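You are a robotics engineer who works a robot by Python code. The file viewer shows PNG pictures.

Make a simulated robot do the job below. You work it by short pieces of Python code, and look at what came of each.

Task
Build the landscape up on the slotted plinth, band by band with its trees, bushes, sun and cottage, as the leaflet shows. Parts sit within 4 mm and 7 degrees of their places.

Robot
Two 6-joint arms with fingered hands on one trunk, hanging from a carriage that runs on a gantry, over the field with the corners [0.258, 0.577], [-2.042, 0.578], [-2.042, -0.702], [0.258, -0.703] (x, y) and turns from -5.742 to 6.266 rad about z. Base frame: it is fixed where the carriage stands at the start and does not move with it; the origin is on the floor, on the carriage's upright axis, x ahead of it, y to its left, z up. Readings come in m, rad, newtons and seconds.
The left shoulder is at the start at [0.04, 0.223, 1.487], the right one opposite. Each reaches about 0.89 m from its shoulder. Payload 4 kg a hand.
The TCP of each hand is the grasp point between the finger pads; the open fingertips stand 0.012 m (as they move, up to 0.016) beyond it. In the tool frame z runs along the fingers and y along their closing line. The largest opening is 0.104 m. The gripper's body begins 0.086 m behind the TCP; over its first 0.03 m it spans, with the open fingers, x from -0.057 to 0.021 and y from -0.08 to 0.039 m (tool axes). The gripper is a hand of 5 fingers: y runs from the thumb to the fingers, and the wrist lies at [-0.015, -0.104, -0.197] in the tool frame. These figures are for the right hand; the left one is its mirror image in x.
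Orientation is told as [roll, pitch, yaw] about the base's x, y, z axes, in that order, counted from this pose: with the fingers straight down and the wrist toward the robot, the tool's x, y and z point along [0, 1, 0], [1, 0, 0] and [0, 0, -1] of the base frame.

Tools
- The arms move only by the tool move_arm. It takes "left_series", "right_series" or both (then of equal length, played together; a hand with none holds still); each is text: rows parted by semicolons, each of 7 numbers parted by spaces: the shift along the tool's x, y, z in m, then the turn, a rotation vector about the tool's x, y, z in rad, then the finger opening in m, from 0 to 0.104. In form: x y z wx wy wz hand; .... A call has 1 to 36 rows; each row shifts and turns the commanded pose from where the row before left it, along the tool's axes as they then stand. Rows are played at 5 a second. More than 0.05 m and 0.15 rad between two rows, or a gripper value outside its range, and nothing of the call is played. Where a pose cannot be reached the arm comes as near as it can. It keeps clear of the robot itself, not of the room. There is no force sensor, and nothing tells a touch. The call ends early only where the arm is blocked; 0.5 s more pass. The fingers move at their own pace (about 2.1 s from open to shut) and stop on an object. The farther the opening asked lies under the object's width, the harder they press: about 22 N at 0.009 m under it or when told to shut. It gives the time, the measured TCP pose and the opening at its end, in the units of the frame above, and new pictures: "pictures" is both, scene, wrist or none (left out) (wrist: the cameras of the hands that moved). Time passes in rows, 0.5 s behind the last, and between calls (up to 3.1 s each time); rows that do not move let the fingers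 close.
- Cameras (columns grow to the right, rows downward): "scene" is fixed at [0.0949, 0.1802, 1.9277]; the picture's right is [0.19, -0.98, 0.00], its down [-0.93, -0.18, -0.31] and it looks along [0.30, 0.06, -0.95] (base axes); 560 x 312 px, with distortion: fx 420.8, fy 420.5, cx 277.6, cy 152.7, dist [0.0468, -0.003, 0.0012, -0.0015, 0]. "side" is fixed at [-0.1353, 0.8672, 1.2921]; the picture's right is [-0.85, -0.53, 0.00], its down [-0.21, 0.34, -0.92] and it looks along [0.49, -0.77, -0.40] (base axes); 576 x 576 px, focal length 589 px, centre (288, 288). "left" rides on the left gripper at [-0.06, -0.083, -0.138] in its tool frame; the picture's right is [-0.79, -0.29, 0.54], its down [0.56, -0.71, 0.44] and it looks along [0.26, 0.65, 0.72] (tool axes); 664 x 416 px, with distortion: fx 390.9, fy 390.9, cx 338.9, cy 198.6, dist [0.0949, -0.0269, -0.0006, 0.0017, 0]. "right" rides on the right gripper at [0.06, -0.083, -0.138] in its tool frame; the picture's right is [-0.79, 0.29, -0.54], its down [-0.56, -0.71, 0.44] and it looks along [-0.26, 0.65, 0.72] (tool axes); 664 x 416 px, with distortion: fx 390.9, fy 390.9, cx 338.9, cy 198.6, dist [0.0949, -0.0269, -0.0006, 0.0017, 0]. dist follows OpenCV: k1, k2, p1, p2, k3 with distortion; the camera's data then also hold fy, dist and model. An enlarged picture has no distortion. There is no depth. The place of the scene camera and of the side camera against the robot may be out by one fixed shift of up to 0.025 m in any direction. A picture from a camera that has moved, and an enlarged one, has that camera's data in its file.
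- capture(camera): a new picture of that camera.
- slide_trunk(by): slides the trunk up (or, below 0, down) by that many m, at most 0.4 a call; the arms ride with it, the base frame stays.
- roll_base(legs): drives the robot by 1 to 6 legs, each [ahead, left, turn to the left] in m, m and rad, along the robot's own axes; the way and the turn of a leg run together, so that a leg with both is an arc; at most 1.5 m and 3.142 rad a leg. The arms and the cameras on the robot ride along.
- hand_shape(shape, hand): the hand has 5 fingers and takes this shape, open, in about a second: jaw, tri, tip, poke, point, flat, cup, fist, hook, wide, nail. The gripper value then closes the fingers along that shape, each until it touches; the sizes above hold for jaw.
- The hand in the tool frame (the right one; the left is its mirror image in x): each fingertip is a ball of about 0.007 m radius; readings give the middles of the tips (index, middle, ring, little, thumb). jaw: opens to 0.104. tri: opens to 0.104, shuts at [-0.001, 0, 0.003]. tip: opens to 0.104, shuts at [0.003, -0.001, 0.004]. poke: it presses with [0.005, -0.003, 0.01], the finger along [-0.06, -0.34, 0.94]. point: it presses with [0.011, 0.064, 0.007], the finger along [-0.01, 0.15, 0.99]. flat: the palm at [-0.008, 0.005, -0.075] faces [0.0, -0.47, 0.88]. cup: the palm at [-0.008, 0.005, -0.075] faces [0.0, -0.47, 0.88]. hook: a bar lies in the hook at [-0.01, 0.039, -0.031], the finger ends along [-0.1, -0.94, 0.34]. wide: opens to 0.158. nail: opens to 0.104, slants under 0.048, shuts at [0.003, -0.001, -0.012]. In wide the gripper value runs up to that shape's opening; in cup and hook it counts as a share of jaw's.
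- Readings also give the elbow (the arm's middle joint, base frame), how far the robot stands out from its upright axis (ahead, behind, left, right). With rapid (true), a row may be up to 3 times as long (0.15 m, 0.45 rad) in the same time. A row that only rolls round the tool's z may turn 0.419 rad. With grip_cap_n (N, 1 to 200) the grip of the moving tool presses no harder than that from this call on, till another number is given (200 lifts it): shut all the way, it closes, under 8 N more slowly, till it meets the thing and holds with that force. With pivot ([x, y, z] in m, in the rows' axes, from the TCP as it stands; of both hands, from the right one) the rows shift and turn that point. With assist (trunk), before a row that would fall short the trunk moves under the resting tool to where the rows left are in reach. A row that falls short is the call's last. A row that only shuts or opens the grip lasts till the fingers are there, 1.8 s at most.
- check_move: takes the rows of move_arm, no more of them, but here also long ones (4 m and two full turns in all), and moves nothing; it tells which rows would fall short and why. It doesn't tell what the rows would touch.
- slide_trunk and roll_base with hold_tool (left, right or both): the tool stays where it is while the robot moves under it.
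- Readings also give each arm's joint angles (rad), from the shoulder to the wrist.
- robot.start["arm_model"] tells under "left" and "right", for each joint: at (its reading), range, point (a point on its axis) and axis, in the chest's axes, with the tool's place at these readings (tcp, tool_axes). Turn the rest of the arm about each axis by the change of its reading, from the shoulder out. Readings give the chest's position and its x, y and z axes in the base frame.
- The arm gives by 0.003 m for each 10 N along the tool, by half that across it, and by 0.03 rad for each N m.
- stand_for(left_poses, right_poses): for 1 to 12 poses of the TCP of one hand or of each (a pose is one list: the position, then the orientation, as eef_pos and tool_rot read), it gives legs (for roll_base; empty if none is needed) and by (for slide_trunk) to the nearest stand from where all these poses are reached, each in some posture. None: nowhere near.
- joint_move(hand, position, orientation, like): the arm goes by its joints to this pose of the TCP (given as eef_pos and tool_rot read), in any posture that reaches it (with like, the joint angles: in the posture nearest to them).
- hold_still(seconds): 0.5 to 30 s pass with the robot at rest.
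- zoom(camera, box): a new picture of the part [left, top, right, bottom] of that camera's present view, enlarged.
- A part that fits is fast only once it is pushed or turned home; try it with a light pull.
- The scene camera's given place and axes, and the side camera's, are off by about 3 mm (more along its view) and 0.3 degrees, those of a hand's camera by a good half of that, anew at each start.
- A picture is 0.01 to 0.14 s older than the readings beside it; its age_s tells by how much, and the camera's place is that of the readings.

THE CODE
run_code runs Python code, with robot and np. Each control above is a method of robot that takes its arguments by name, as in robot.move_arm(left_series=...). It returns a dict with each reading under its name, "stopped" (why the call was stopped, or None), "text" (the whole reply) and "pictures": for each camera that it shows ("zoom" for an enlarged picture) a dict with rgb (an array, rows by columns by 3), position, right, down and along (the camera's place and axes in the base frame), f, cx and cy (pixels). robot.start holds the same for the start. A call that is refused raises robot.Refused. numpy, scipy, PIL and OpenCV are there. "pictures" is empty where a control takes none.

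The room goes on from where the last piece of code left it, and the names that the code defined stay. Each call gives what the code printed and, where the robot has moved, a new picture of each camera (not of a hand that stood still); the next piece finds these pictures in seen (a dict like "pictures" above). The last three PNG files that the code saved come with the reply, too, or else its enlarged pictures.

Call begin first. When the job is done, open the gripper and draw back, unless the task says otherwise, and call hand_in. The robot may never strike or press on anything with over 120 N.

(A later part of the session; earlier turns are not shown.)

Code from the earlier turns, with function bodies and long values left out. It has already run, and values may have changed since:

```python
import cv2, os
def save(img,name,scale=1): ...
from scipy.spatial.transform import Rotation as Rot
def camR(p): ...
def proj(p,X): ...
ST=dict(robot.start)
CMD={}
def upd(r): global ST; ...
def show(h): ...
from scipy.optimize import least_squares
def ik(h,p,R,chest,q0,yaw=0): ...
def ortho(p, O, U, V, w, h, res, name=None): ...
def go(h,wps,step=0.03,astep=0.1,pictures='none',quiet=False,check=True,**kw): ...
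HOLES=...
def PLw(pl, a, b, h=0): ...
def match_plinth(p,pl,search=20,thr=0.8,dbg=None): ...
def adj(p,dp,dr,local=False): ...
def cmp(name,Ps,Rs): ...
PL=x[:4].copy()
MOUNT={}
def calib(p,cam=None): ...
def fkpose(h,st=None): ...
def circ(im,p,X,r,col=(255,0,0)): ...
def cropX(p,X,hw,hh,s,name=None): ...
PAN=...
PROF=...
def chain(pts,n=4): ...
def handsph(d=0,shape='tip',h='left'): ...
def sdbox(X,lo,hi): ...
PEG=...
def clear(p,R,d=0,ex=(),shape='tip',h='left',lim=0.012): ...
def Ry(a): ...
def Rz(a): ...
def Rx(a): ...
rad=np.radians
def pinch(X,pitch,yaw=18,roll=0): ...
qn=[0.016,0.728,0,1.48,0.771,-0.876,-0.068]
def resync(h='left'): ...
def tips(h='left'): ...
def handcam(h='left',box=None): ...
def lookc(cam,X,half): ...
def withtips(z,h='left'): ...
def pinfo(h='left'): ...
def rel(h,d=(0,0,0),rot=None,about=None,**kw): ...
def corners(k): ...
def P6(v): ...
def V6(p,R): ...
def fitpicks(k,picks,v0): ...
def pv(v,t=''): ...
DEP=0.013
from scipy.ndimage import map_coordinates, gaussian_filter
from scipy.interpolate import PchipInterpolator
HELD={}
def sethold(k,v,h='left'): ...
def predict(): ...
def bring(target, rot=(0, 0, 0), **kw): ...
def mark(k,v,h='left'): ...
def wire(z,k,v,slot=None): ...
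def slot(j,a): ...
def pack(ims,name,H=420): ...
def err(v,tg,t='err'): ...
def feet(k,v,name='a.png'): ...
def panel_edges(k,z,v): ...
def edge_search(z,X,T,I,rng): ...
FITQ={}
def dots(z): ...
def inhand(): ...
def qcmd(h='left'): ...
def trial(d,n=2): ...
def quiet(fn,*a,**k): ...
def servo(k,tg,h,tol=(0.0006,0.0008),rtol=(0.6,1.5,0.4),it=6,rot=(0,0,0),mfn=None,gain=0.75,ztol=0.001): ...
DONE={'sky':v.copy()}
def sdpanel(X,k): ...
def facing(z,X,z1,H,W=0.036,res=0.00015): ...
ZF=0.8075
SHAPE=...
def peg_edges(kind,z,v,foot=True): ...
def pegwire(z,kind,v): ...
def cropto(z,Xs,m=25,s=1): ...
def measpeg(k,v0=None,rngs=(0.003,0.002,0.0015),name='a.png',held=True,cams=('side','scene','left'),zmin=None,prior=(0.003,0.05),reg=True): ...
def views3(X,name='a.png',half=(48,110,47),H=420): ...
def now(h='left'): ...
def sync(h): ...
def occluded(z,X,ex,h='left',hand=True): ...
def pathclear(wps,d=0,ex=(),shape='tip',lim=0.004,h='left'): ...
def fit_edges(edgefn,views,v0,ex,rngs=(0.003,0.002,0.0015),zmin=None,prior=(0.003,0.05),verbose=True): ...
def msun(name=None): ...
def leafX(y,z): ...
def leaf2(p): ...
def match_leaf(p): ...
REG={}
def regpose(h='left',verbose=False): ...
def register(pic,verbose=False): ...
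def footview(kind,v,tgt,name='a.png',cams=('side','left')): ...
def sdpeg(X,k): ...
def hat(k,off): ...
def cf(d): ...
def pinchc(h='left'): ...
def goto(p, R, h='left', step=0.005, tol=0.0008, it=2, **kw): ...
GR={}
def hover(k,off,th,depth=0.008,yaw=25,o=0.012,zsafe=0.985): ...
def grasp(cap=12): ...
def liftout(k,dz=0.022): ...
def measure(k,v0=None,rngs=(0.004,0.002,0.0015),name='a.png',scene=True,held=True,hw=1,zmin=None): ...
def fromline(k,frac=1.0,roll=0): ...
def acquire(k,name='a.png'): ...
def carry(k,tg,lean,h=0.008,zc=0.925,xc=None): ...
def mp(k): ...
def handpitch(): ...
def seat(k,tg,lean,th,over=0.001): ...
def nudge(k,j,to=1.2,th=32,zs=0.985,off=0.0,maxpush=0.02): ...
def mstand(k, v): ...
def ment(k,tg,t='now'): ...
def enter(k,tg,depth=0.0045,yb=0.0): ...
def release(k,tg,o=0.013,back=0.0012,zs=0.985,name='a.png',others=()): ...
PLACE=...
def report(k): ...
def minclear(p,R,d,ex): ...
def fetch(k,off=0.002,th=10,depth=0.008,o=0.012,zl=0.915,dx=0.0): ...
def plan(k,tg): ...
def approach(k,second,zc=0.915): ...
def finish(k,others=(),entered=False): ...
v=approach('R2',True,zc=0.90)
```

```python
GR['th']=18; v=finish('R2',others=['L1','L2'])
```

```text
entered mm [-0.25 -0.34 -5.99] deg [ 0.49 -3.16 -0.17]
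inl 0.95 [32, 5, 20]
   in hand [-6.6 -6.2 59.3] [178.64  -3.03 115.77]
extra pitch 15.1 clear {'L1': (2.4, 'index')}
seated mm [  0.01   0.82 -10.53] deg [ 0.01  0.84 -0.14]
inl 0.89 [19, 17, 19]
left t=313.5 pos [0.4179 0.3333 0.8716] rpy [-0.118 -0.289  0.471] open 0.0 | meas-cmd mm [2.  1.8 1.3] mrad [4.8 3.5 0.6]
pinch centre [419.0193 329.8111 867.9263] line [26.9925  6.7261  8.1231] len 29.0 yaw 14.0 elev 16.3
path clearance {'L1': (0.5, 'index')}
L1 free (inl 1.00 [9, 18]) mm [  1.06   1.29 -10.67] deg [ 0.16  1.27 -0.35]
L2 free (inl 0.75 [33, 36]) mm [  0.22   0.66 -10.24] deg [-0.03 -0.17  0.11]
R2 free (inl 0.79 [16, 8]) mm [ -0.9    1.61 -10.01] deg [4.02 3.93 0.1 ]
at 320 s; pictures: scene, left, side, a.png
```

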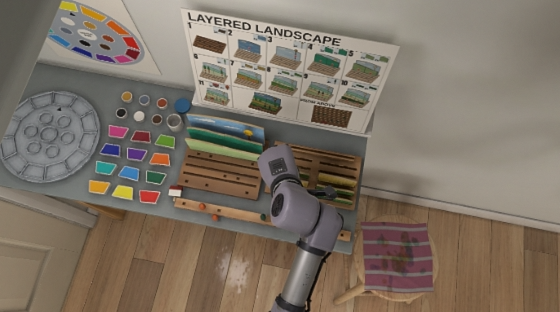

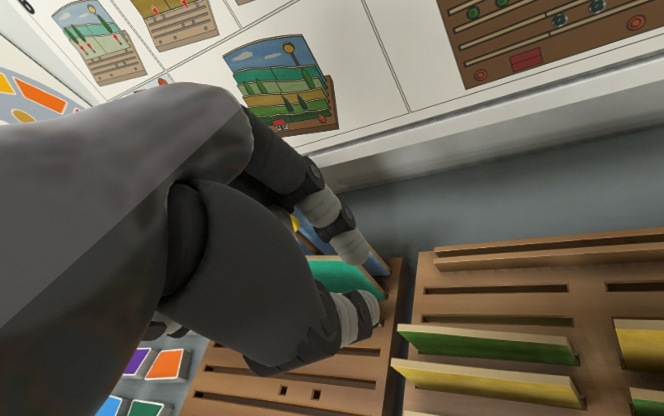

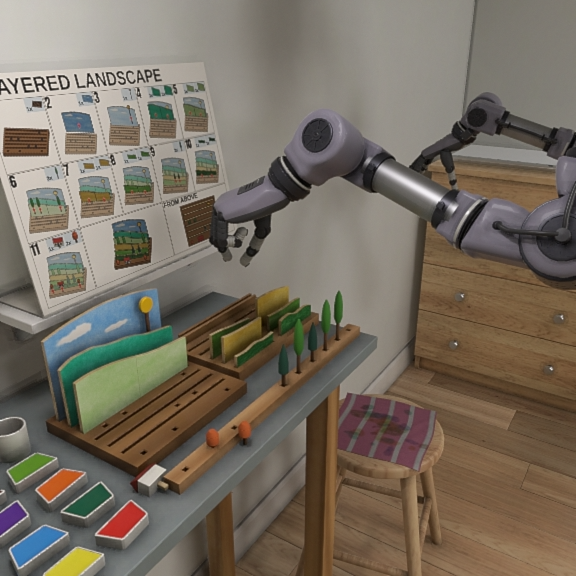

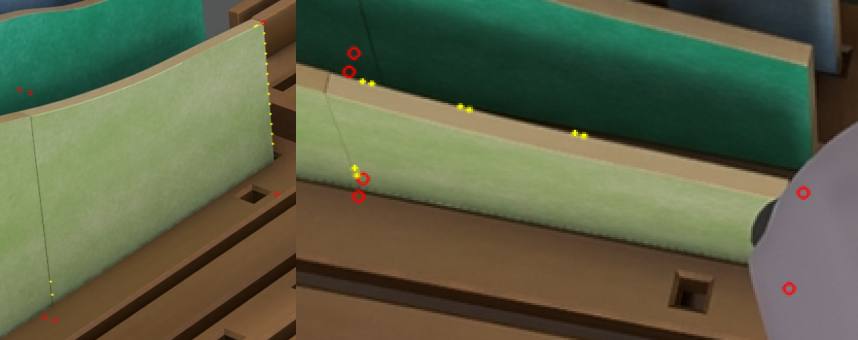

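```python
def mfree(k,views=None,name=None):
    tg=slot(*PLACE[k]); mid=tg+[0,0,hat(k,0)/2]
    views=views or [lookc('side',mid,48 if k!='sky' else 100),lookc('scene',mid,47 if k!='sky' else 56)]; best=None
    old=PAN[k]
    for lean in(0,-2,2):
        v0=np.r_[tg+[0,0.0005,-0.0108],0,rad(lean),PL[3]]
        w=fit_edges(lambda z,v:panel_edges(k,z,v),views,v0,[k],(0.002,0.0015),zmin=PL[2]+0.001,prior=(np.array([0.0002,0.001,0.001]),np.array([0.002,0.05,0.002])),verbose=False)
        s=FITQ['inl']*sum(FITQ['n'])
        if best is None or s>best[0]: best=(s,w,dict(FITQ))
    w=best[1]; FITQ.update(best[2]); DONE[k]=w; report(k); PAN[k]=(w[0]+np.sin(w[4])*0.7*hat(k,0),w[1],PAN[k][2])
    if name: p,R=P6(w); pack([cropto(wire(z,k,w),[p+R@c for c in corners(k).values()],25) for z in views],name,300)
    return w
for k in('R1','L1','L2','R2'): mfree(k,name='a.png')
HP_={k:PLw(PL,*HOLES[k]) for k in HOLES}
def scan(hole,nb,hg,d):
    if nb: PEG['tmp']=(*HP_[nb][:2],0.8122,'pop')
    for th in(5,15,25):
        print(hole,hg,th,[ (yw,)+min([(float(a),k,b) for k,(a,b) in clear(*pinch(HP_[hole]+[0,0,hg-0.0106],th,yw),d,lim=0.03).items()]) for yw in(92,100,107,115,123)])
    PEG.pop('tmp',None)
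scan('popL','popM',0.086,5.8); scan('popM','popL',0.086,5.8); scan('popR',None,0.086,5.8)
```

```text
R1 free (inl 0.85 [20, 32]) mm [ -0.01   0.48 -10.69] deg [-0.06  1.48 -0.02]
L1 free (inl 0.90 [9, 21]) mm [  0.01   1.06 -10.82] deg [ 0.02  2.09 -0.05]
L2 free (inl 0.78 [32, 37]) mm [  0.09   0.72 -10.92] deg [ 0.01 -0.08  0.04]
R2 free (inl 0.94 [31, 20]) mm [  0.09   0.58 -11.32] deg [-0.01  0.01  0.02]
popL 0.086 5 [(92, 0.2, 'L2', 'index'), (100, 1.7, 'tmp', 'thumb'), (107, 0.9, 'L2', 'thumb'), (115, -1.1, 'L2', 'thumb'), (123, -3.1, 'L2', 'thumb')]
popL 0.086 15 [(92, 0.3, 'L2', 'index'), (100, 2.0, 'tmp', 'thumb'), (107, 1.1, 'L2', 'thumb'), (115, -0.8, 'L2', 'thumb'), (123, -2.5, 'L2', 'thumb')]
popL 0.086 25 [(92, 0.5, 'L2', 'index'), (100, 2.2, 'L2', 'index'), (107, 1.2, 'L2', 'thumb'), (115, -0.4, 'L2', 'thumb'), (123, -1.7, 'L2', 'thumb')]
popM 0.086 5 [(92, 0.0, 'L2', 'index'), (100, -0.2, 'tmp', 'index'), (107, 0.6, 'tmp', 'index'), (115, 1.3, 'L2', 'thumb'), (123, -0.0, 'L2', 'thumb')]
popM 0.086 15 [(92, 0.1, 'L2', 'index'), (100, 0.2, 'tmp', 'index'), (107, 1.3, 'tmp', 'index'), (115, 1.8, 'L2', 'thumb'), (123, 0.9, 'L2', 'thumb')]
popM 0.086 25 [(92, 0.3, 'L2', 'index'), (100, 0.9, 'tmp', 'index'), (107, 1.9, 'tmp', 'index'), (115, 2.4, 'L2', 'thumb'), (123, 1.9, 'L2', 'thumb')]
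popR 0.086 5 [(92, 16.9, 'R2', 'index'), (100, 17.4, 'R2', 'index'), (107, 16.0, 'leaflet', 'cam'), (115, 8.4, 'leaflet', 'cam'), (123, 2.4, 'leaflet', 'cam')]
popR 0.086 15 [(92, 17.4, 'R2', 'index'), (100, 17.5, 'R2', 'index'), (107, 17.8, 'R2', 'index'), (115, 18.3, 'R2', 'index'), (123, 19.0, 'R2', 'index')]
popR 0.086 25 [(92, 17.9, 'R2', 'index'), (100, 17.6, 'R2', 'index'), (107, 17.6, 'R2', 'index'), (115, 17.7, 'R2', 'index'), (123, 18.0, 'R2', 'index')]
at 320 s; pictures: a.png
```

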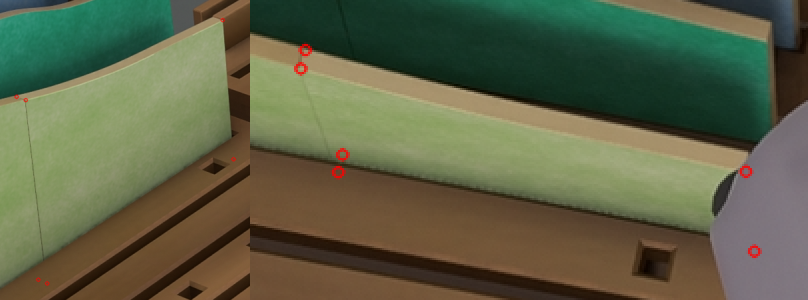

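```python
for ch in([-0.13,-0.236,1.374],[-0.11,-0.27,1.36],[-0.09,-0.29,1.35]):
  s=''
  for X in([0.265,0.070,0.894],[0.265,0.070,0.95],[0.265,0.196,0.894],[0.406,0.45,0.90],[0.406,0.298,0.90],[0.358,0.364,0.87]):
    q,e,mg,sv=ik('left',*pinch(X,10,104),ch,qn); s+=' | q2 %.2f q4 %.2f e%.3f s%.3f'%(q[1],q[3],e,sv)
  print(ch,s)
save(np.zeros((8,8,3)),'a.png')
```

```text
[-0.13, -0.236, 1.374]  | q2 -0.23 q4 1.74 e0.000 s0.106 | q2 -0.26 q4 1.87 e0.000 s0.099 | q2 0.17 q4 1.76 e0.000 s0.099 | q2 0.50 q4 0.42 e0.000 s0.026 | q2 0.31 q4 1.09 e0.000 s0.091 | q2 0.44 q4 1.09 e0.000 s0.088
[-0.11, -0.27, 1.36]  | q2 -0.14 q4 1.85 e0.000 s0.101 | q2 -0.15 q4 1.98 e0.000 s0.093 | q2 0.30 q4 1.85 e0.000 s0.087 | q2 0.57 q4 0.44 e0.000 s0.027 | q2 0.39 q4 1.17 e0.000 s0.092 | q2 0.53 q4 1.14 e0.000 s0.086
[-0.09, -0.29, 1.35]  | q2 -0.07 q4 1.94 e0.000 s0.095 | q2 -0.08 q4 2.07 e0.000 s0.086 | q2 0.41 q4 1.92 e0.000 s0.076 | q2 0.62 q4 0.56 e0.000 s0.036 | q2 0.46 q4 1.26 e0.000 s0.092 | q2 0.61 q4 1.21 e0.000 s0.085
at 320 s; pictures: a.png
```

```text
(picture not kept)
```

```python
p,R=pinch([0.33,0.22,1.03],10,60); go('left',dict(p=p,R=R,o=0.022),quiet=True)
upd(robot.roll_base(legs=[[0.045,-0.052,0]])); upd(robot.slide_trunk(by=-0.03)); resync(); print(ST['chest position'])
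PEGV={}
for k in('popA','popB','popC','firA','firB'):
    PEGV[k]=quiet(measpeg,k,[PEG[k][0],PEG[k][1],ZF,0,0,0],held=False,cams=('side','scene'),zmin=0.822,name=None,prior=(0.002,0.03)); pv(PEGV[k],k+' %.2f %s'%(FITQ['inl'],FITQ['n']))
def peg_hover(k,hg,th,yaw,o,zs=0.975,d=None):
    a,B=P6(PEGV[k]); X=a+B@[0,0,hg]; p,R=pinch(X,th,yaw); GR.update(k=k,X=X,p=p,R=R,hg=hg); d=(o*1000-4.4)/2
    top_=SHAPE[PEG[k][3]][-1][0]/1000-hg; c=CMD['left']['p']
    wps=[dict(p=[c[0],c[1],max(c[2],zs)]),dict(p=[p[0],p[1],zs],R=R,o=o),dict(p=p+[0,0,top_+0.015],step=0.02)]
    w=pathclear(wps+[dict(p=p)],d)
    if w and min(a for a,_ in w.values())<0.3: raise RuntimeError('path')
    go('left',wps,quiet=True); goto(p+[0,0,top_+0.008],R); goto(p,R); pinfo(); print('want',X*1000)
peg_hover('popA',0.085,10,104,0.022); views3(GR['X'],H=340)
```

```text
[-0.0853, -0.288, 1.3459]
popA 0.97 [80, 37] foot mm [264.91 195.83 807.84] rot deg (x,y,z) [-0.22 -0.16 -0.  ]
popB 0.97 [80, 37] foot mm [265.33 111.73 807.7 ] rot deg (x,y,z) [-0.45 -0.29 -0.  ]
popC 0.93 [80, 15] foot mm [265.35  69.91 807.85] rot deg (x,y,z) [-0.62 -0.34 -0.  ]
firA 0.97 [61, 32] foot mm [264.77 237.82 808.09] rot deg (x,y,z) [-0.15 -0.09  0.  ]
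firB 0.94 [61, 21] foot mm [265.26 153.64 808.21] rot deg (x,y,z) [-0.83 -0.54  0.  ]
path clearance {}
left hand would fall short: row 9 (row 9: joint 5 at its end (1 is at the shoulder); short by 0.007 m and 0.052 rad; another posture of the arm reaches the last pose; with assist the robot looks for a place from which the rows are in reach)
left fingertips at the last pose, as now bent (base frame): [[0.263, 0.212, 0.922], [0.243, 0.188, 0.971], [0.228, 0.18, 0.977], [0.212, 0.173, 0.98], [0.265, 0.174, 0.924]]
Traceback (most recent call last):
  File "code88", line 13, in <module>
    peg_hover('popA',0.085,10,104,0.022); views3(GR['X'],H=340)
    ~~~~~~~~~^^^^^^^^^^^^^^^^^^^^^^^^^^^
  File "code88", line 12, in peg_hover
    go('left',wps,quiet=True); goto(p+[0,0,top_+0.008],R); goto(p,R); pinfo(); print('want',X*1000)
    ~~^^^^^^^^^^^^^^^^^^^^^^^
  File "code12", line 11, in go
    raise RuntimeError('would fall short')
RuntimeError: would fall short
at 324 s; pictures: scene, right, left, side, 962_zoom.png, 963_zoom.png, 964_zoom.png
```

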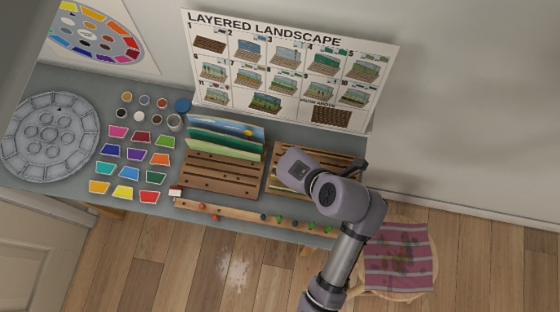

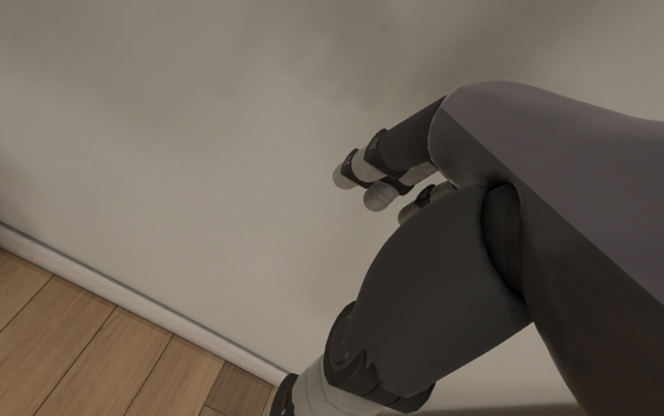

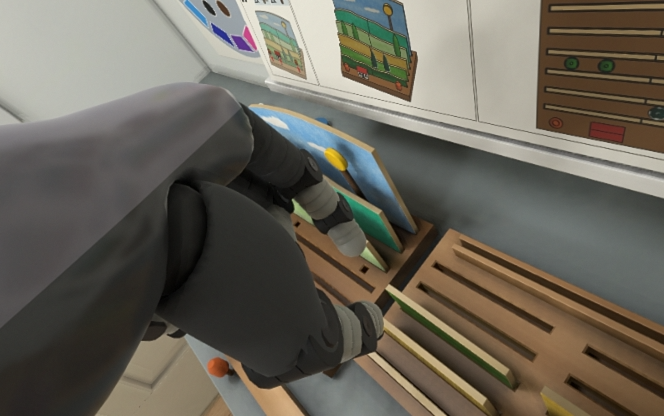

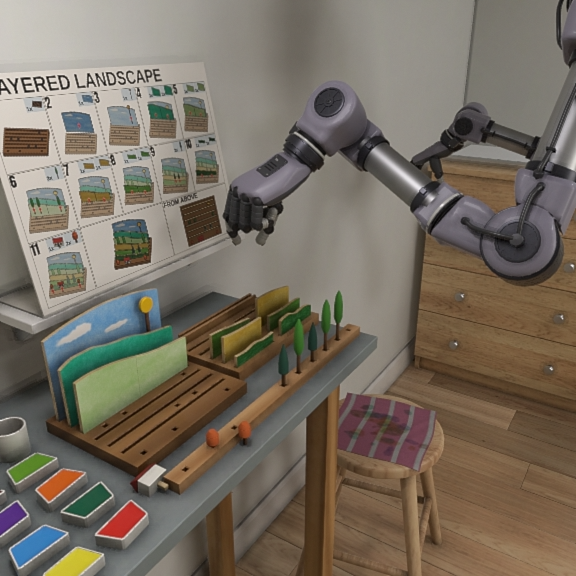

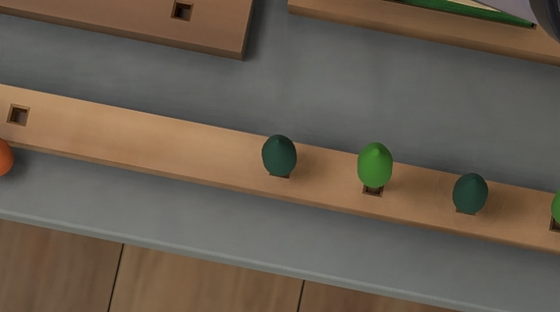

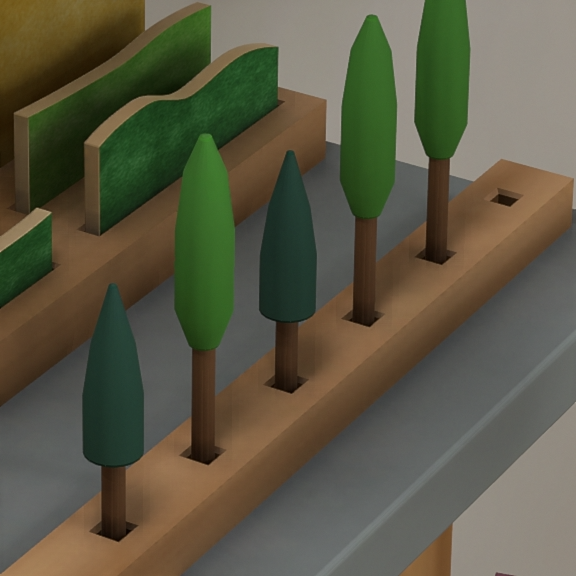

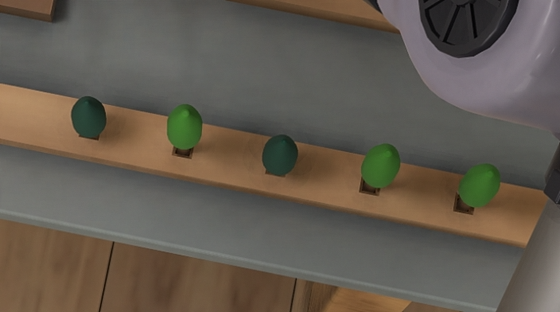

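```python
for ch in([-0.085,-0.288,1.346],[-0.085,-0.288,1.375]):
  s=''
  for X in([0.265,0.070,0.894],[0.265,0.070,0.94],[0.265,0.196,0.94],[0.406,0.45,0.90],[0.39,0.45,0.96]):
    q,e,mg,sv=ik('left',*pinch(X,10,104),ch,qn); s+=' | q2 %.2f q4 %.2f q6 %.2f e%.3f'%(q[1],q[3],q[5],e)
  print(ch,s)
upd(robot.slide_trunk(by=0.025)); resync()
go('left',dict(p=CMD['left']['p']+[0,0,-0.05]),quiet=True)
def peg_hover(k,hg,th,yaw,o,zs=0.94):
    a,B=P6(PEGV[k]); X=a+B@[0,0,hg]; p,R=pinch(X,th,yaw); GR.update(k=k,X=X,p=p,R=R,hg=hg); d=(o*1000-4.4)/2
    top_=SHAPE[PEG[k][3]][-1][0]/1000-hg; c=CMD['left']['p']
    wps=[dict(p=[0.32,p[1],max(zs,min(c[2],0.97))],R=R,o=o),dict(p=[p[0],p[1],zs]),dict(p=p+[0,0,top_+0.015],step=0.02)]
    w=pathclear(wps+[dict(p=p)],d)
    if w and min(a for a,_ in w.values())<0.3: raise RuntimeError('path')
    go('left',wps,quiet=True); goto(p+[0,0,top_+0.008],R); goto(p,R); pinfo(); print('want',X*1000)
peg_hover('popA',0.085,10,104,0.022); views3(GR['X'],H=340)
```

```text
[-0.085, -0.288, 1.346]  | q2 -0.08 q4 1.97 q6 -1.78 e0.000 | q2 -0.09 q4 2.07 q6 -1.90 e0.000 | q2 0.49 q4 2.07 q6 -1.94 e0.000 | q2 0.64 q4 0.65 q6 -1.16 e0.000 | q2 0.74 q4 1.00 q6 -1.39 e0.000
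[-0.085, -0.288, 1.375]  | q2 -0.08 q4 1.89 q6 -1.71 e0.000 | q2 -0.08 q4 2.01 q6 -1.82 e0.000 | q2 0.44 q4 2.00 q6 -1.85 e0.000 | q2 0.60 q4 0.45 q6 -1.02 e0.000 | q2 0.70 q4 0.91 q6 -1.31 e0.000
path clearance {}
at err mm [-0.3 -0.5  0.5]
at err mm [-0.4  0.4 -0.6]
pinch centre [264.677  196.3965 892.1585] line [-2.5209 38.0541 -1.9467] len 38.2 yaw 93.8 elev -2.9
want [264.6781 196.1611 892.8438]
at 333 s; pictures: scene, right, left, side, a.png
```

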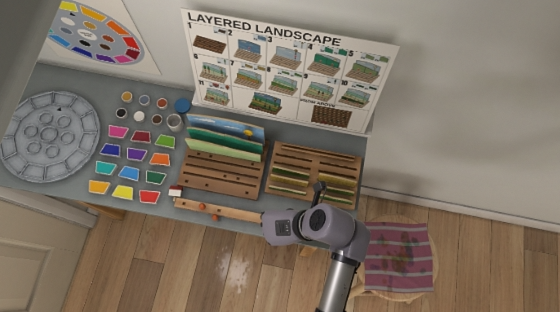

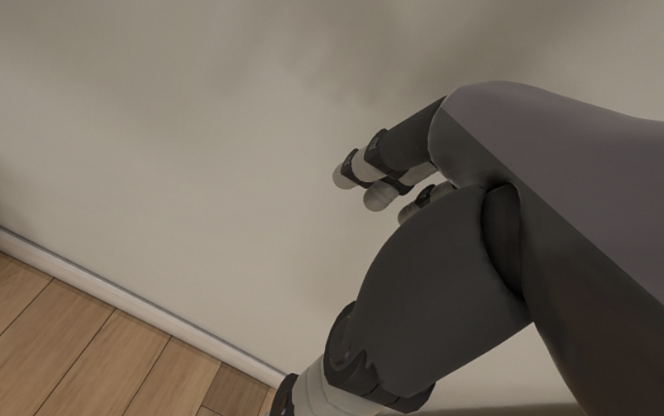

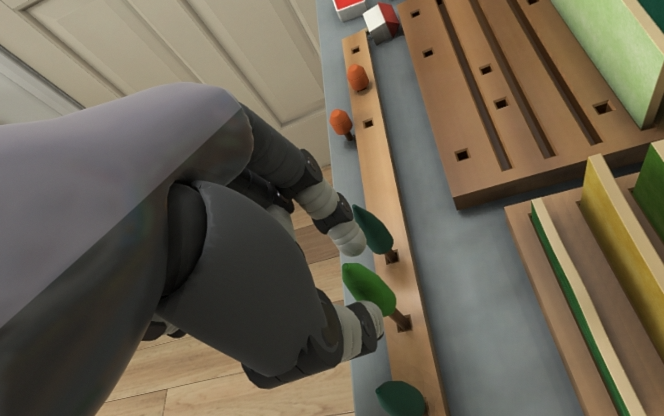

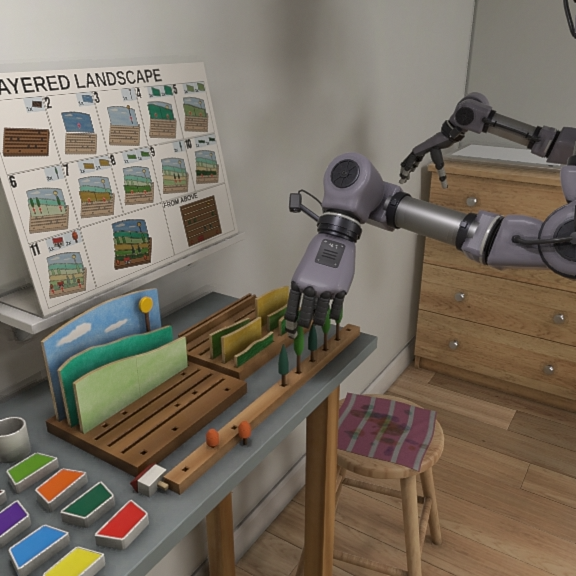

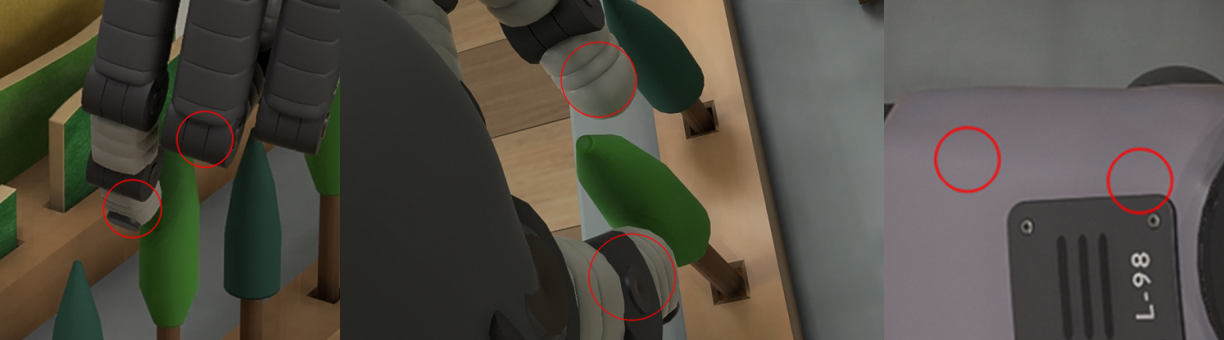

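```python
def regnow(h='left'):
    q,n=regpose(h,True); t,Rm=MOUNT[h]; R=camR(q)@Rm.T; return q['position']-R@t,R,n
p,R,n=regnow(); print('reg - now',(p-now()[0])*1000)
def mpeg(k,name=None,rngs=(0.003,0.002,0.0015),**kw): return measpeg(k,cams=('side','left'),prior=(0.003,0.05),rngs=rngs,name=name,**kw)
def peg_grasp(k,cap=7,lift=0.02):
    mark(k,PEGV[k]); go('left',[dict(o=0.0,n=3)],grip_cap_n=cap,quiet=True); pinfo()
    go('left',rel('left',(0,0,lift),step=0.003),quiet=True); pinfo(); pv(predict(),'pred')
    v=mpeg(k,'a.png',rngs=(0.005,0.003,0.0015)); inhand(); return v
v=peg_grasp('popA')
```

```text
reg 9 0 [-0.5  1.  -0.2 -1.  -0.8  1. ] med mm 0.17 [0.74 0.09 0.21 0.04 0.01 0.17 0.13 0.43 0.26]
reg - now [-0.5174  0.9733 -0.1693]
pinch centre [265.1664 194.7669 892.9396] line [ 1.1207 22.387  -1.2103] len 22.4 yaw 87.1 elev -3.1
pinch centre [266.1475 195.5799 912.2183] line [ 1.0962 22.3892 -1.1929] len 22.4 yaw 87.2 elev -3.0
pred foot mm [266.15 196.67 827.2 ] rot deg (x,y,z) [-0.18 -0.19  0.06]
reg 11 0 [-1.1  1.2 -0.2 -1.  -1.2  0.3] med mm 0.19 [0.39 0.61 0.1  0.17 0.04 0.04 0.22 0.19 0.62 0.02 0.48]
edges [71, 65] inliers 88% med 0.12 mm
popA foot mm [265.31 194.11 826.8 ] rot deg (x,y,z) [-1.12  0.69  0.06]
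   in hand [12.4  0.4 86.7] [ 178.8   -10.78 -165.94]
at 336 s; pictures: scene, left, side, a.png
```

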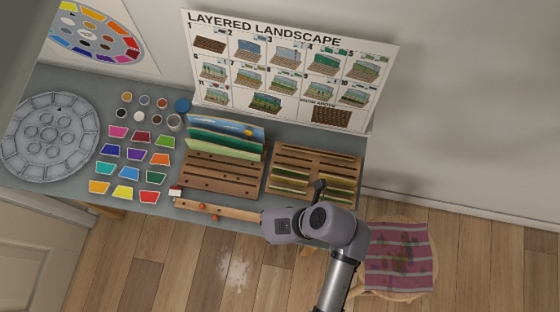

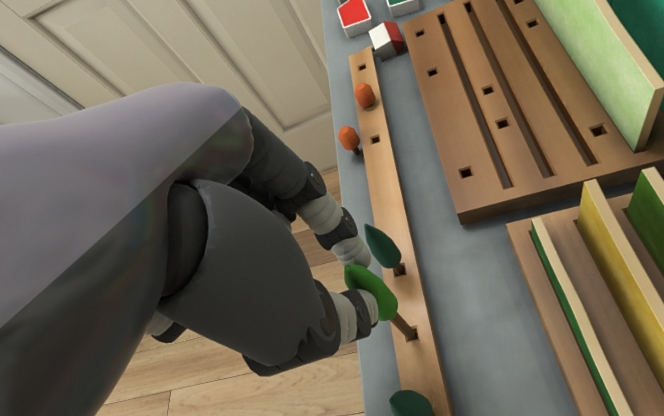

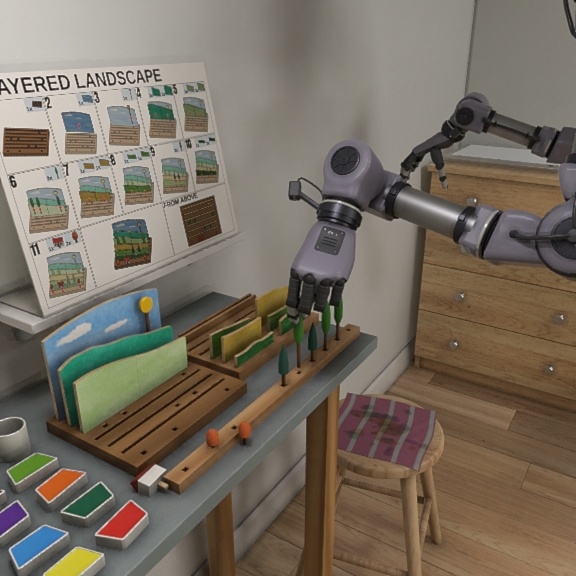

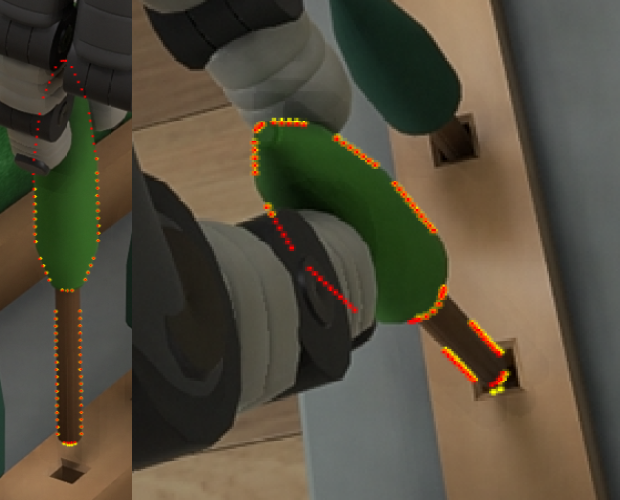

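```python
def peg_carry(k,hole,zc=0.85,xm=0.305):
    tg=HP_[hole]; v=HELD['v']; U=(0,0,v[5])
    wps=[bring([v[0],v[1],zc],v[3:],step=0.01),bring([xm,v[1],zc],U,step=0.02),bring([xm+0.01,tg[1],zc],U,step=0.025),bring([tg[0]-0.012,tg[1],zc],U,step=0.02),bring(tg+[-0.002,0,0.008],U,step=0.006)]
    w=pathclear(wps+[bring(tg+[0,0,-0.007],U)],3,ex=[k])
    if w and min(a for a,_ in w.values())<0: raise RuntimeError('path')
    go('left',wps,quiet=True); pinfo(); v=mpeg(k,rngs=(0.004,0.002,0.0015),name='b.png'); err(v,tg)
    m=lambda: mpeg(k)
    U=(0,0,v[5]-PL[3])
    v=servo(k,tg,0.005,mfn=m,rot=U,rtol=(1,1,90),tol=(0.0008,0.0008)); v=servo(k,tg,0.0016,mfn=m,rot=U,rtol=(1.3,1.3,90),tol=(0.0004,0.0004),it=8)
    footview(PEG[k][3],v,tg); GR['hole']=hole; return v
v=peg_carry('popA','popM')
```

```text
path clearance {'L2': (4.0, 'index')}
pinch centre [404.6001 413.7726 915.3561] line [ 1.1553 22.4062 -0.7263] len 22.4 yaw 87.0 elev -1.9
reg 2 0 [-1.8 -0.   0.3  0.2  2.5 -0.2] med mm 0.12 [0.14 0.1 ]
edges [67, 46] inliers 96% med 0.06 mm
popA foot mm [403.08 410.64 829.78] rot deg (x,y,z) [-2.86  0.89 -0.06]
err mm [-2.92 -5.35  6.98] deg [-2.86  0.89 -0.2 ]
  servo mm [ 0.23 -1.29  5.44] deg [-1.2   0.02 -0.1 ] inl 0.73
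  servo mm [-1.37 -1.38  4.62] deg [-2.75  1.14 -0.06] inl 0.49
poor fit
  servo mm [ 0.18 -1.87  4.17] deg [-2.38 -0.55 -0.04] inl 0.49
poor fit
at 344 s; pictures: scene, left, side, b.png, a.png
```

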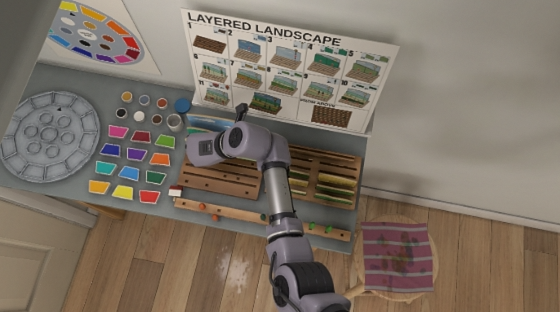

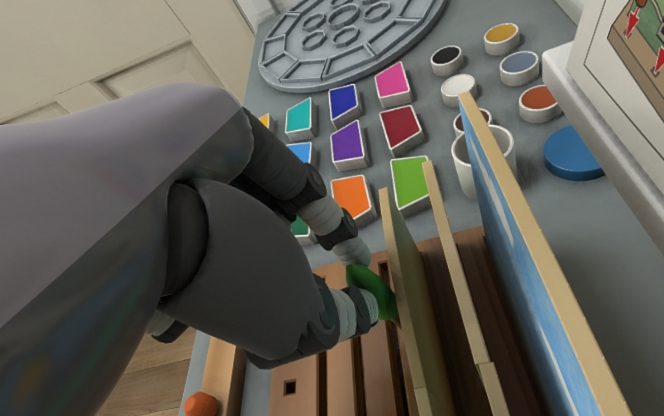

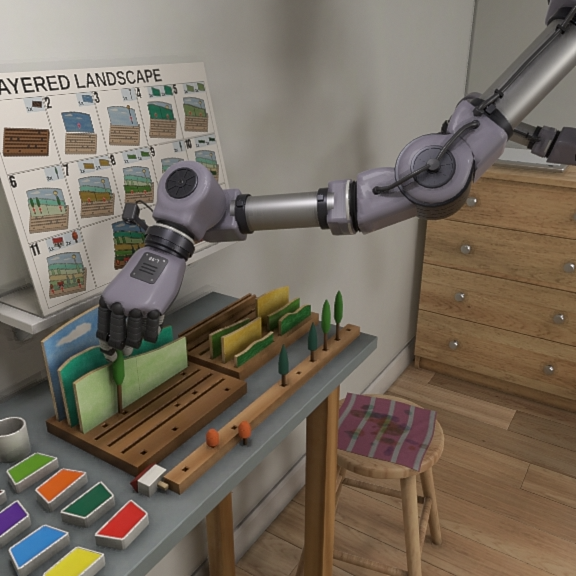

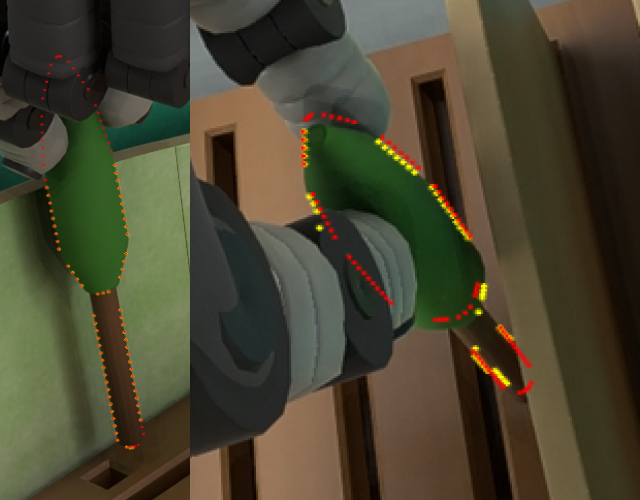

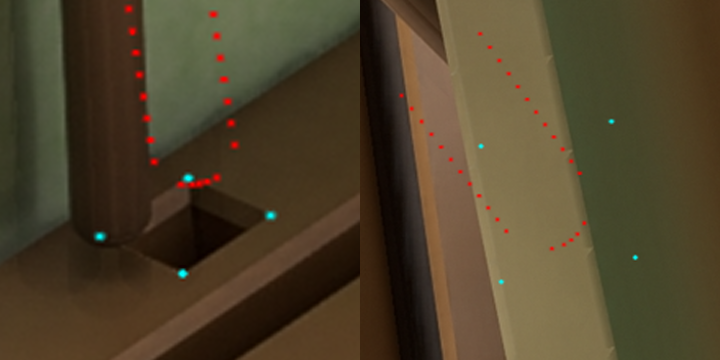

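```python
def match_lines(p,js):
    out=[]; res=0.2; U=PLw(PL,1000,0)-PLw(PL,0,0);V=PLw(PL,0,1000)-PLw(PL,0,0)
    C=np.array(p['position'])-PLw(PL,0,0); cb,ch=C@V*1000,C[2]*1000; H,W=p['rgb'].shape[:2]
    for j in js:
        b=14+24*j
        for a in range(20,205,12):
            X=PLw(PL,a,b); uv=proj(p,X)[0]; c=(X-p['position'])@camR(p)
            if c[2]<0.03 or abs(c[0]/c[2])>1 or not(8<uv[0]<W-8 and 8<uv[1]<H-8): continue
            if occluded(p,np.array([X+V*0.005,X-V*0.005]),[],p['cam']).any(): continue
            I=ortho(p,PLw(PL,a-2.5,b-9),U,V,0.005,0.0181,res/1000).astype(np.float32).mean(2)
            if I.min()<=0: continue
            pr=I.mean(1); g=b+np.arange(-30,31)*res; g2=g+(g-cb)/ch*1.2; cov=lambda d:np.clip(d/res+0.5,0,1)
            T=gaussian_filter(1-cov(2.4-abs(g2-b))*cov(3.6-abs(g-b)),1.5).astype(np.float32)
            N=cv2.matchTemplate(pr[:,None].astype(np.float32),T[:,None],cv2.TM_CCOEFF_NORMED)[:,0]; i=N.argmax()
            if N[i]<0.9 or i in(0,len(N)-1): continue
            d=(i+0.5*(N[i-1]-N[i+1])/(N[i-1]-2*N[i]+N[i+1])-15)*res
            u1=proj(p,PLw(PL,a,b+d))[0]; t=proj(p,PLw(PL,a+1,b+d))[0]-u1; n=np.array([-t[1],t[0]])/np.linalg.norm(t)
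            out.append((X,u1,n))
    return out
def regpose(h='left',verbose=False):
    key=(h,ST['time'])
    if key in REG: return REG[key]
    pic=handcam(h)
    o=[(PLw(PL,a,b),u) for a,b,u,_ in match_plinth(pic,PL,3.0,0.82)]
    o=[x_ for x_ in o if not occluded(pic,x_[0][None],[],h)[0]]; n1=len(o); o+=match_leaf(pic); n2=len(o)-n1
    filled={PLACE[k][0] for k in DONE if k in PLACE}; ln=match_lines(pic,[j for j in range(6) if j not in filled])
    Fs=[(X,u,np.array(n)) for X,u in o for n in((1,0),(0,1))]+ln
    if len(Fs)<3:
        if verbose: print('no registration')
        REG[key]=(pic,0); return REG[key]
    X=np.array([a for a,_,_ in Fs]); uv=np.array([u for _,u,_ in Fs]); nn=np.array([n for _,_,n in Fs]); ppm=pic['f']/np.linalg.norm(X-pic['position'],axis=1)/1000
    p0,_=now(h); mk=lambda w: adj(pic,w[:3]+np.cross(w[3:],pic['position']-p0),w[3:]); e=lambda w:((proj(mk(w),X)-uv)*nn).sum(1)/ppm
    def f(w):
        r=e(w)/0.25; return np.r_[w[:3]/0.0012,w[3:]/0.003,np.sign(r)*np.sqrt(np.log1p(r*r))]
    s=least_squares(f,np.zeros(6),x_scale=0.001)
    if verbose: print('reg',n1,n2,len(ln),np.round(s.x*1000,1),'med mm %.2f'%np.median(abs(e(s.x))))
    REG[key]=(mk(s.x),len(Fs)//2); return REG[key]
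def pegacq(k,name='a.png',spread=4):
    kind=PEG[k][3]; v0=predict(); p,R=P6(v0); Hh=SHAPE[kind][-1][0]/1000; mid=p+R@[0,0,Hh/2]; c=p+R@[0,0,GR['hg']]
    views=[lookc('side',mid,48),register(handcam('left',[290,215,560,385]),True)]; views[1]['w']=1 if views[1]['reg']>=3 else 0.4; best=None
    for dr,dp in[(0,0),(spread,0),(-spread,0),(0,spread),(0,-spread),(2*spread,0),(-2*spread,0)]:
        Q=Rot.from_euler('xy',[rad(dr),rad(dp)]).as_matrix()@R; w0=V6(c-Q@[0,0,GR['hg']],Q)
        w=fit_edges(lambda z,v:peg_edges(kind,z,v),views,w0,[k],(0.004,0.002,0.0012),verbose=False,zmin=GR.get('zmin')); s=FITQ['inl']*sum(FITQ['n'])
        if best is None or s>best[0]: best=(s,w)
        if FITQ['inl']>0.88 and min(FITQ['n'])>25: break
    v=fit_edges(lambda z,v:peg_edges(kind,z,v),views,best[1],[k],(0.0015,0.001),zmin=GR.get('zmin')); pv(v,k); mark(k,v); inhand(); p,R=P6(v)
    if name: pack([cropto(pegwire(z,kind,v),[p,p+R@[0,0,Hh]],60) for z in views],name,400)
    return v
tg=HP_['popM']; REG.clear(); v=pegacq('popA',name='b.png'); err(v,tg); pinfo(); show('left')
go('left',rel('left',(0,0,0.003),n=2)); v=pegacq('popA'); err(v,tg); pinfo()
```

```text
no registration
edges [70, 30] inliers 96% med 0.04 mm
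popA foot mm [407.32 421.68 825.86] rot deg (x,y,z) [5.77 0.21 0.11]
   in hand [11.6  0.1 88.8] [ 178.92  -10.77 -166.1 ]
err mm [1.31 5.69 3.06] deg [ 5.77  0.21 -0.03]
pinch centre [405.9711 413.0788 911.7112] line [-0.7087 23.9652  1.6237] len 24.0 yaw 91.7 elev 3.9
left t=343.6 pos [0.4004 0.4125 0.9148] rpy [-0.205 -0.073  1.812] open 0.0063 | meas-cmd mm [-2.2 -0.9  0.6] mrad [-0.5  4.7  2.4]
left t=344.2 pos [0.4006 0.4122 0.9164] rpy [-0.206 -0.071  1.812] open 0.0063 | meas-cmd mm [-2.  -1.2 -0.8] mrad [-2.2  3.3  2.3]
reg 1 1 0 [-1.2  1.2 -0.1 -1.4 -2.4  1. ] med mm 0.06
edges [70, 41] inliers 95% med 0.06 mm
popA foot mm [406.46 422.14 828.2 ] rot deg (x,y,z) [5.63 0.01 0.11]
   in hand [11.6  0.9 88.1] [ 178.83  -10.48 -166.1 ]
err mm [0.46 6.15 5.39] deg [ 5.63  0.01 -0.03]
pinch centre [405.592  412.8707 913.3106] line [-0.7237 23.9662  1.6017] len 24.0 yaw 91.7 elev 3.8
at 344 s; pictures: scene, side, b.png, a.png
```

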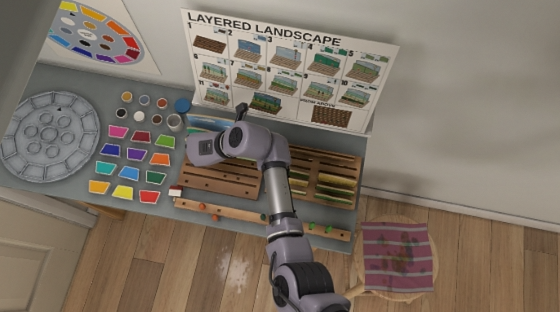

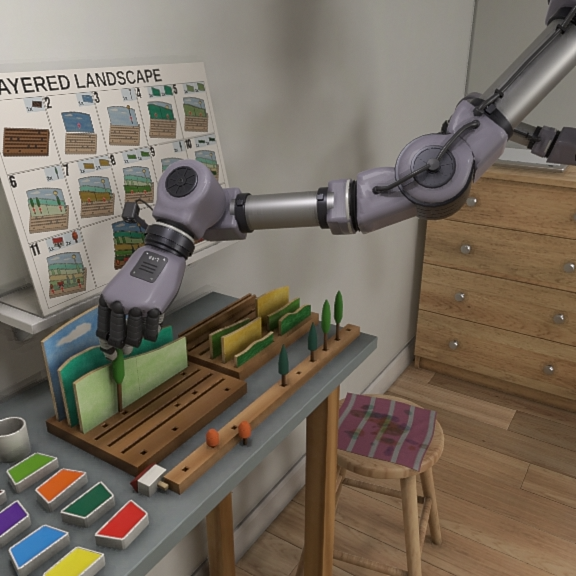

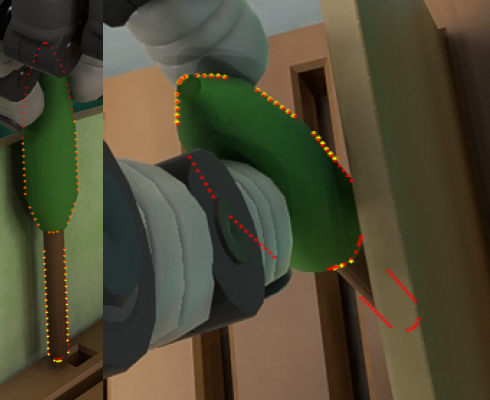

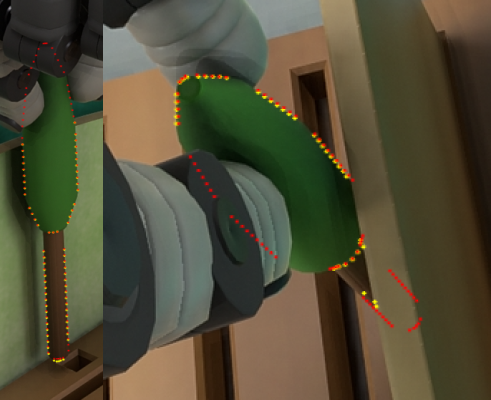

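```python
def match_tops(p):
    out=[]; H,W=p['rgb'].shape[:2]; im=p['rgb'].astype(np.float32)
    for k in DONE:
        if k not in PLACE: continue
        a,B=P6(DONE[k]); Wd=PAN[k][2]; f=PchipInterpolator(np.linspace(0,1,5),np.array(PROF[k])/1000+DEP)
        for t in np.linspace(0.06,0.94,8):
            X=a+B@[0,Wd/2-t*Wd,float(f(t))]; uv=proj(p,X)[0]; c=(X-p['position'])@camR(p); d=p['position']-X
            if c[2]<0.03 or abs(c[0]/c[2])>1 or not(15<uv[0]<W-15 and 8<uv[1]<H-8) or abs(d[0]/d[2])>0.5: continue
            if occluded(p,np.array([X+[0.004,0,0],X-[0.004,0,0]]),[k],p['cam']).any(): continue
            s=np.arange(-35,36)*0.0002; pr=0
            for dy in(-0.001,0,0.001):
                q=proj(p,X+np.outer(s,B[:,0])+[0,dy,float(f(t,1))*-dy/Wd]); pr=pr+np.stack([map_coordinates(im[...,ch],[q[:,1],q[:,0]],order=1,mode='nearest') for ch in range(3)],-1)/3
            R_=pr[:,0]; g=np.r_[0,0,R_[4:]-R_[:-4],0,0]; sc=np.array([min(g[i-11],-g[i+11]) for i in range(20,51)]); i=sc.argmax()+20
            if sc.max()<8 or pr[i,0]<pr[i,1] : continue
            w1=g[i-14:i-7].clip(0); w2=(-g[i+8:i+15]).clip(0); e1=(w1*s[i-14:i-7]).sum()/w1.sum(); e2=(w2*s[i+8:i+15]).sum()/w2.sum()
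            Y=X+B[:,0]*(e1+e2)/2; u1=proj(p,Y)[0]; tt=proj(p,Y+np.array([0,0.001,float(f(t,1))*-0.001/Wd]))[0]-u1
            out.append((X,u1,np.array([-tt[1],tt[0]])/np.linalg.norm(tt)))
    return out
match_lines=lambda p,js: match_tops(p)
REG.clear(); v=pegacq('popA',name=None); err(v,tg)
def mrob(k):
    def f():
        t0_,R0_=HELD['t'].copy(),HELD['R'].copy()
        return pegacq(k,name=None)
    return f
U=(0,0,v[5]-PL[3])
v=servo('popA',tg,0.005,mfn=mrob('popA'),rot=U,rtol=(1,1,90),tol=(0.0008,0.0008)); inhand()
v=servo('popA',tg,0.0016,mfn=mrob('popA'),rot=U,rtol=(1.3,1.3,90),tol=(0.0004,0.0004),it=8); v=pegacq('popA',name='b.png'); footview('pop',v,tg,cams=('side',))
```

```text
reg 1 1 20 [-1.4  1.1  0.  -1.3 -3.  -0.5] med mm 0.09
edges [71, 40] inliers 89% med 0.11 mm
popA foot mm [406.52 422.22 827.54] rot deg (x,y,z) [ 5.48 -0.35  0.03]
   in hand [11.7  1.  88.8] [ 178.68  -10.11 -166.05]
err mm [0.51 6.23 4.73] deg [ 5.48 -0.35 -0.11]
  servo mm [1.25 0.23 6.75] deg [ 1.   -0.99 -0.31] inl 0.80
  servo mm [-0.82  1.9   5.6 ] deg [ 0.45 -0.7  -0.28] inl 0.88
  servo mm [ 0.07 -0.3   5.15] deg [ 0.35 -0.92 -0.2 ] inl 0.71
   in hand [11.8  1.5 88.3] [ 179.    -10.03 -165.87]
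  servo mm [ 1.03 -0.32  2.32] deg [ 0.2  -0.94 -0.3 ] inl 0.78
  servo mm [-0.42 -0.85  2.1 ] deg [ 0.08 -0.72 -0.23] inl 0.94
  servo mm [-0.22 -0.28  2.24] deg [ 0.16 -0.8  -0.21] inl 0.94
edges [66, 44] inliers 91% med 0.09 mm
popA foot mm [405.71 415.74 824.48] rot deg (x,y,z) [ 0.01 -0.87 -0.07]
   in hand [11.8  0.1 88.7] [ 178.66  -10.08 -165.89]
at 348 s; pictures: scene, left, side, b.png, a.png
```

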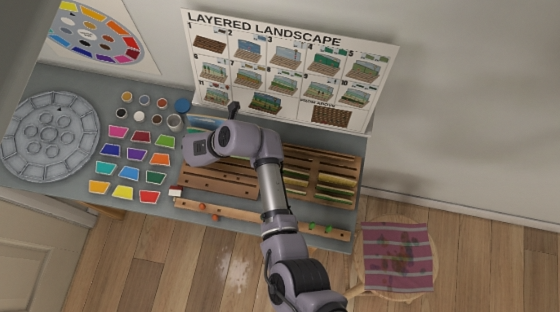

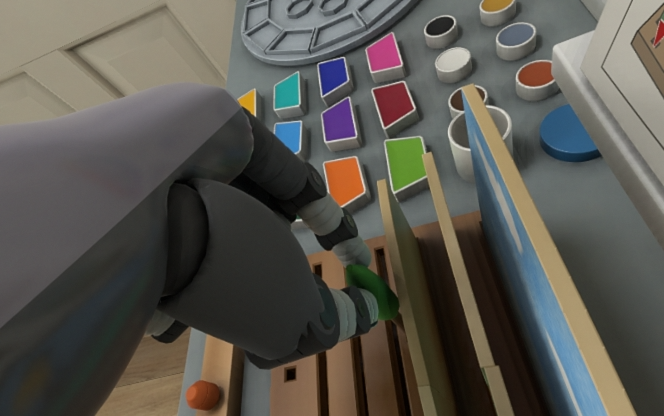

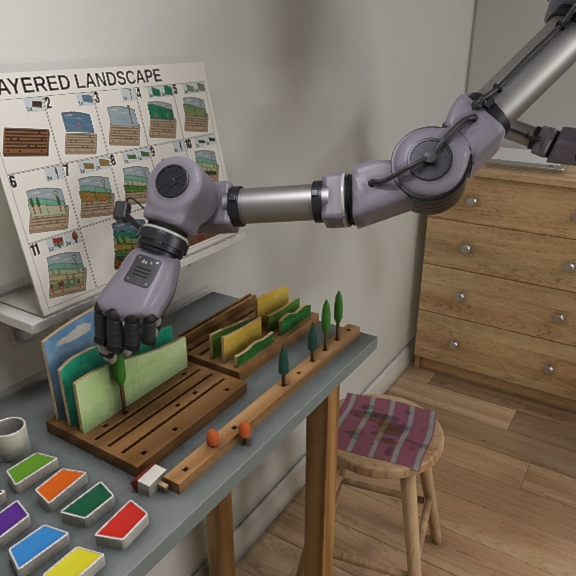

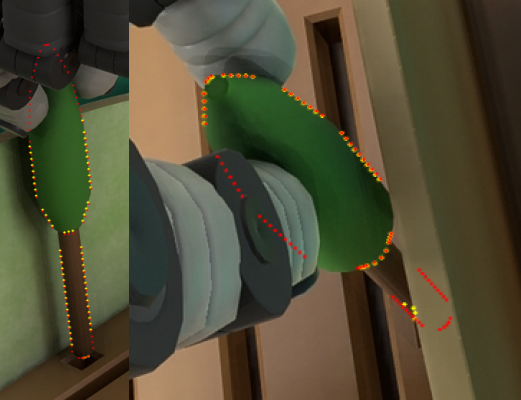

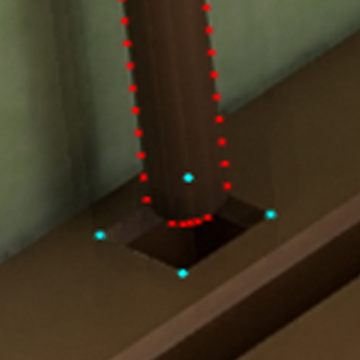

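```python
def peg_finish(k,o=0.018,final=0.0095,park=None,up=None,entered=False):
    tg=HP_[GR['hole']]; v=HELD['v']; e=v[:3]-tg; kind=PEG[k][3]
    if not entered:
        go('left',rel('left',(-0.5*e[0],-0.5*e[1],-(e[2]+0.0065)),step=0.0015),quiet=True,check=False)
        GR['zmin']=PL[2]+0.001; v=quiet(pegacq,k,name=None); GR['zmin']=None; err(v,tg,'entered inl %.2f'%FITQ['inl']); inhand()
    if v[2]-tg[2]>-0.003 or max(abs(v[:2]-tg[:2]))>0.0015: print('NOT ENTERED'); footview(kind,v,tg,cams=('side',)); return None
    go('left',rel('left',(0,0,-(final+v[2]-tg[2])),step=0.0015),quiet=True,check=False)
    go('left',[dict(o=o,n=3)],quiet=True,check=False); pinfo()
    PEG[k]=(tg[0],tg[1],0.8122,kind); top_=SHAPE[kind][-1][0]/1000-GR['hg']; p=CMD['left']['p'].copy()
    wps=[dict(p=p+[0,0,top_+0.010],step=0.004),dict(p=[p[0]-0.015,p[1],max(p[2]+top_+0.02,0.935)],step=0.01),dict(p=[0.34,p[1]-0.03,0.95],step=0.02),dict(p=park or [0.33,0.17,0.96],step=0.035)]
    pathclear(wps,(o*1000-4.4)/2); go('left',wps,quiet=True)
    w=quiet(measpeg,k,[tg[0],tg[1],0.8122,0,0,0],held=False,cams=('side','scene'),zmin=PL[2]+0.002,prior=(np.array([0.0003,0.0003,0.002]),0.05),rngs=(0.003,0.002,0.001)); err(w,tg,k+' free inl %.2f %s'%(FITQ['inl'],FITQ['n'])); DONE[k]=w
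    return w
w=peg_finish('popA')
```

```text
entered inl 0.83 mm [ 0.35 -0.37 -7.39] deg [ 0.32 -0.95 -0.34]
   in hand [11.9  0.5 87.4] [ 178.89  -10.06 -165.77]
pinch centre [405.591  416.0337 898.9361] line [-1.1421 32.9442 -1.968 ] len 33.0 yaw 92.0 elev -3.4
path clearance {'popA': (3.1, 'thumb')}
popA free inl 0.90 [82, 63] mm [ -0.11  -0.12 -10.99] deg [ 0.75  1.82 -1.43]
at 356 s; pictures: scene, left, side, a.png
```

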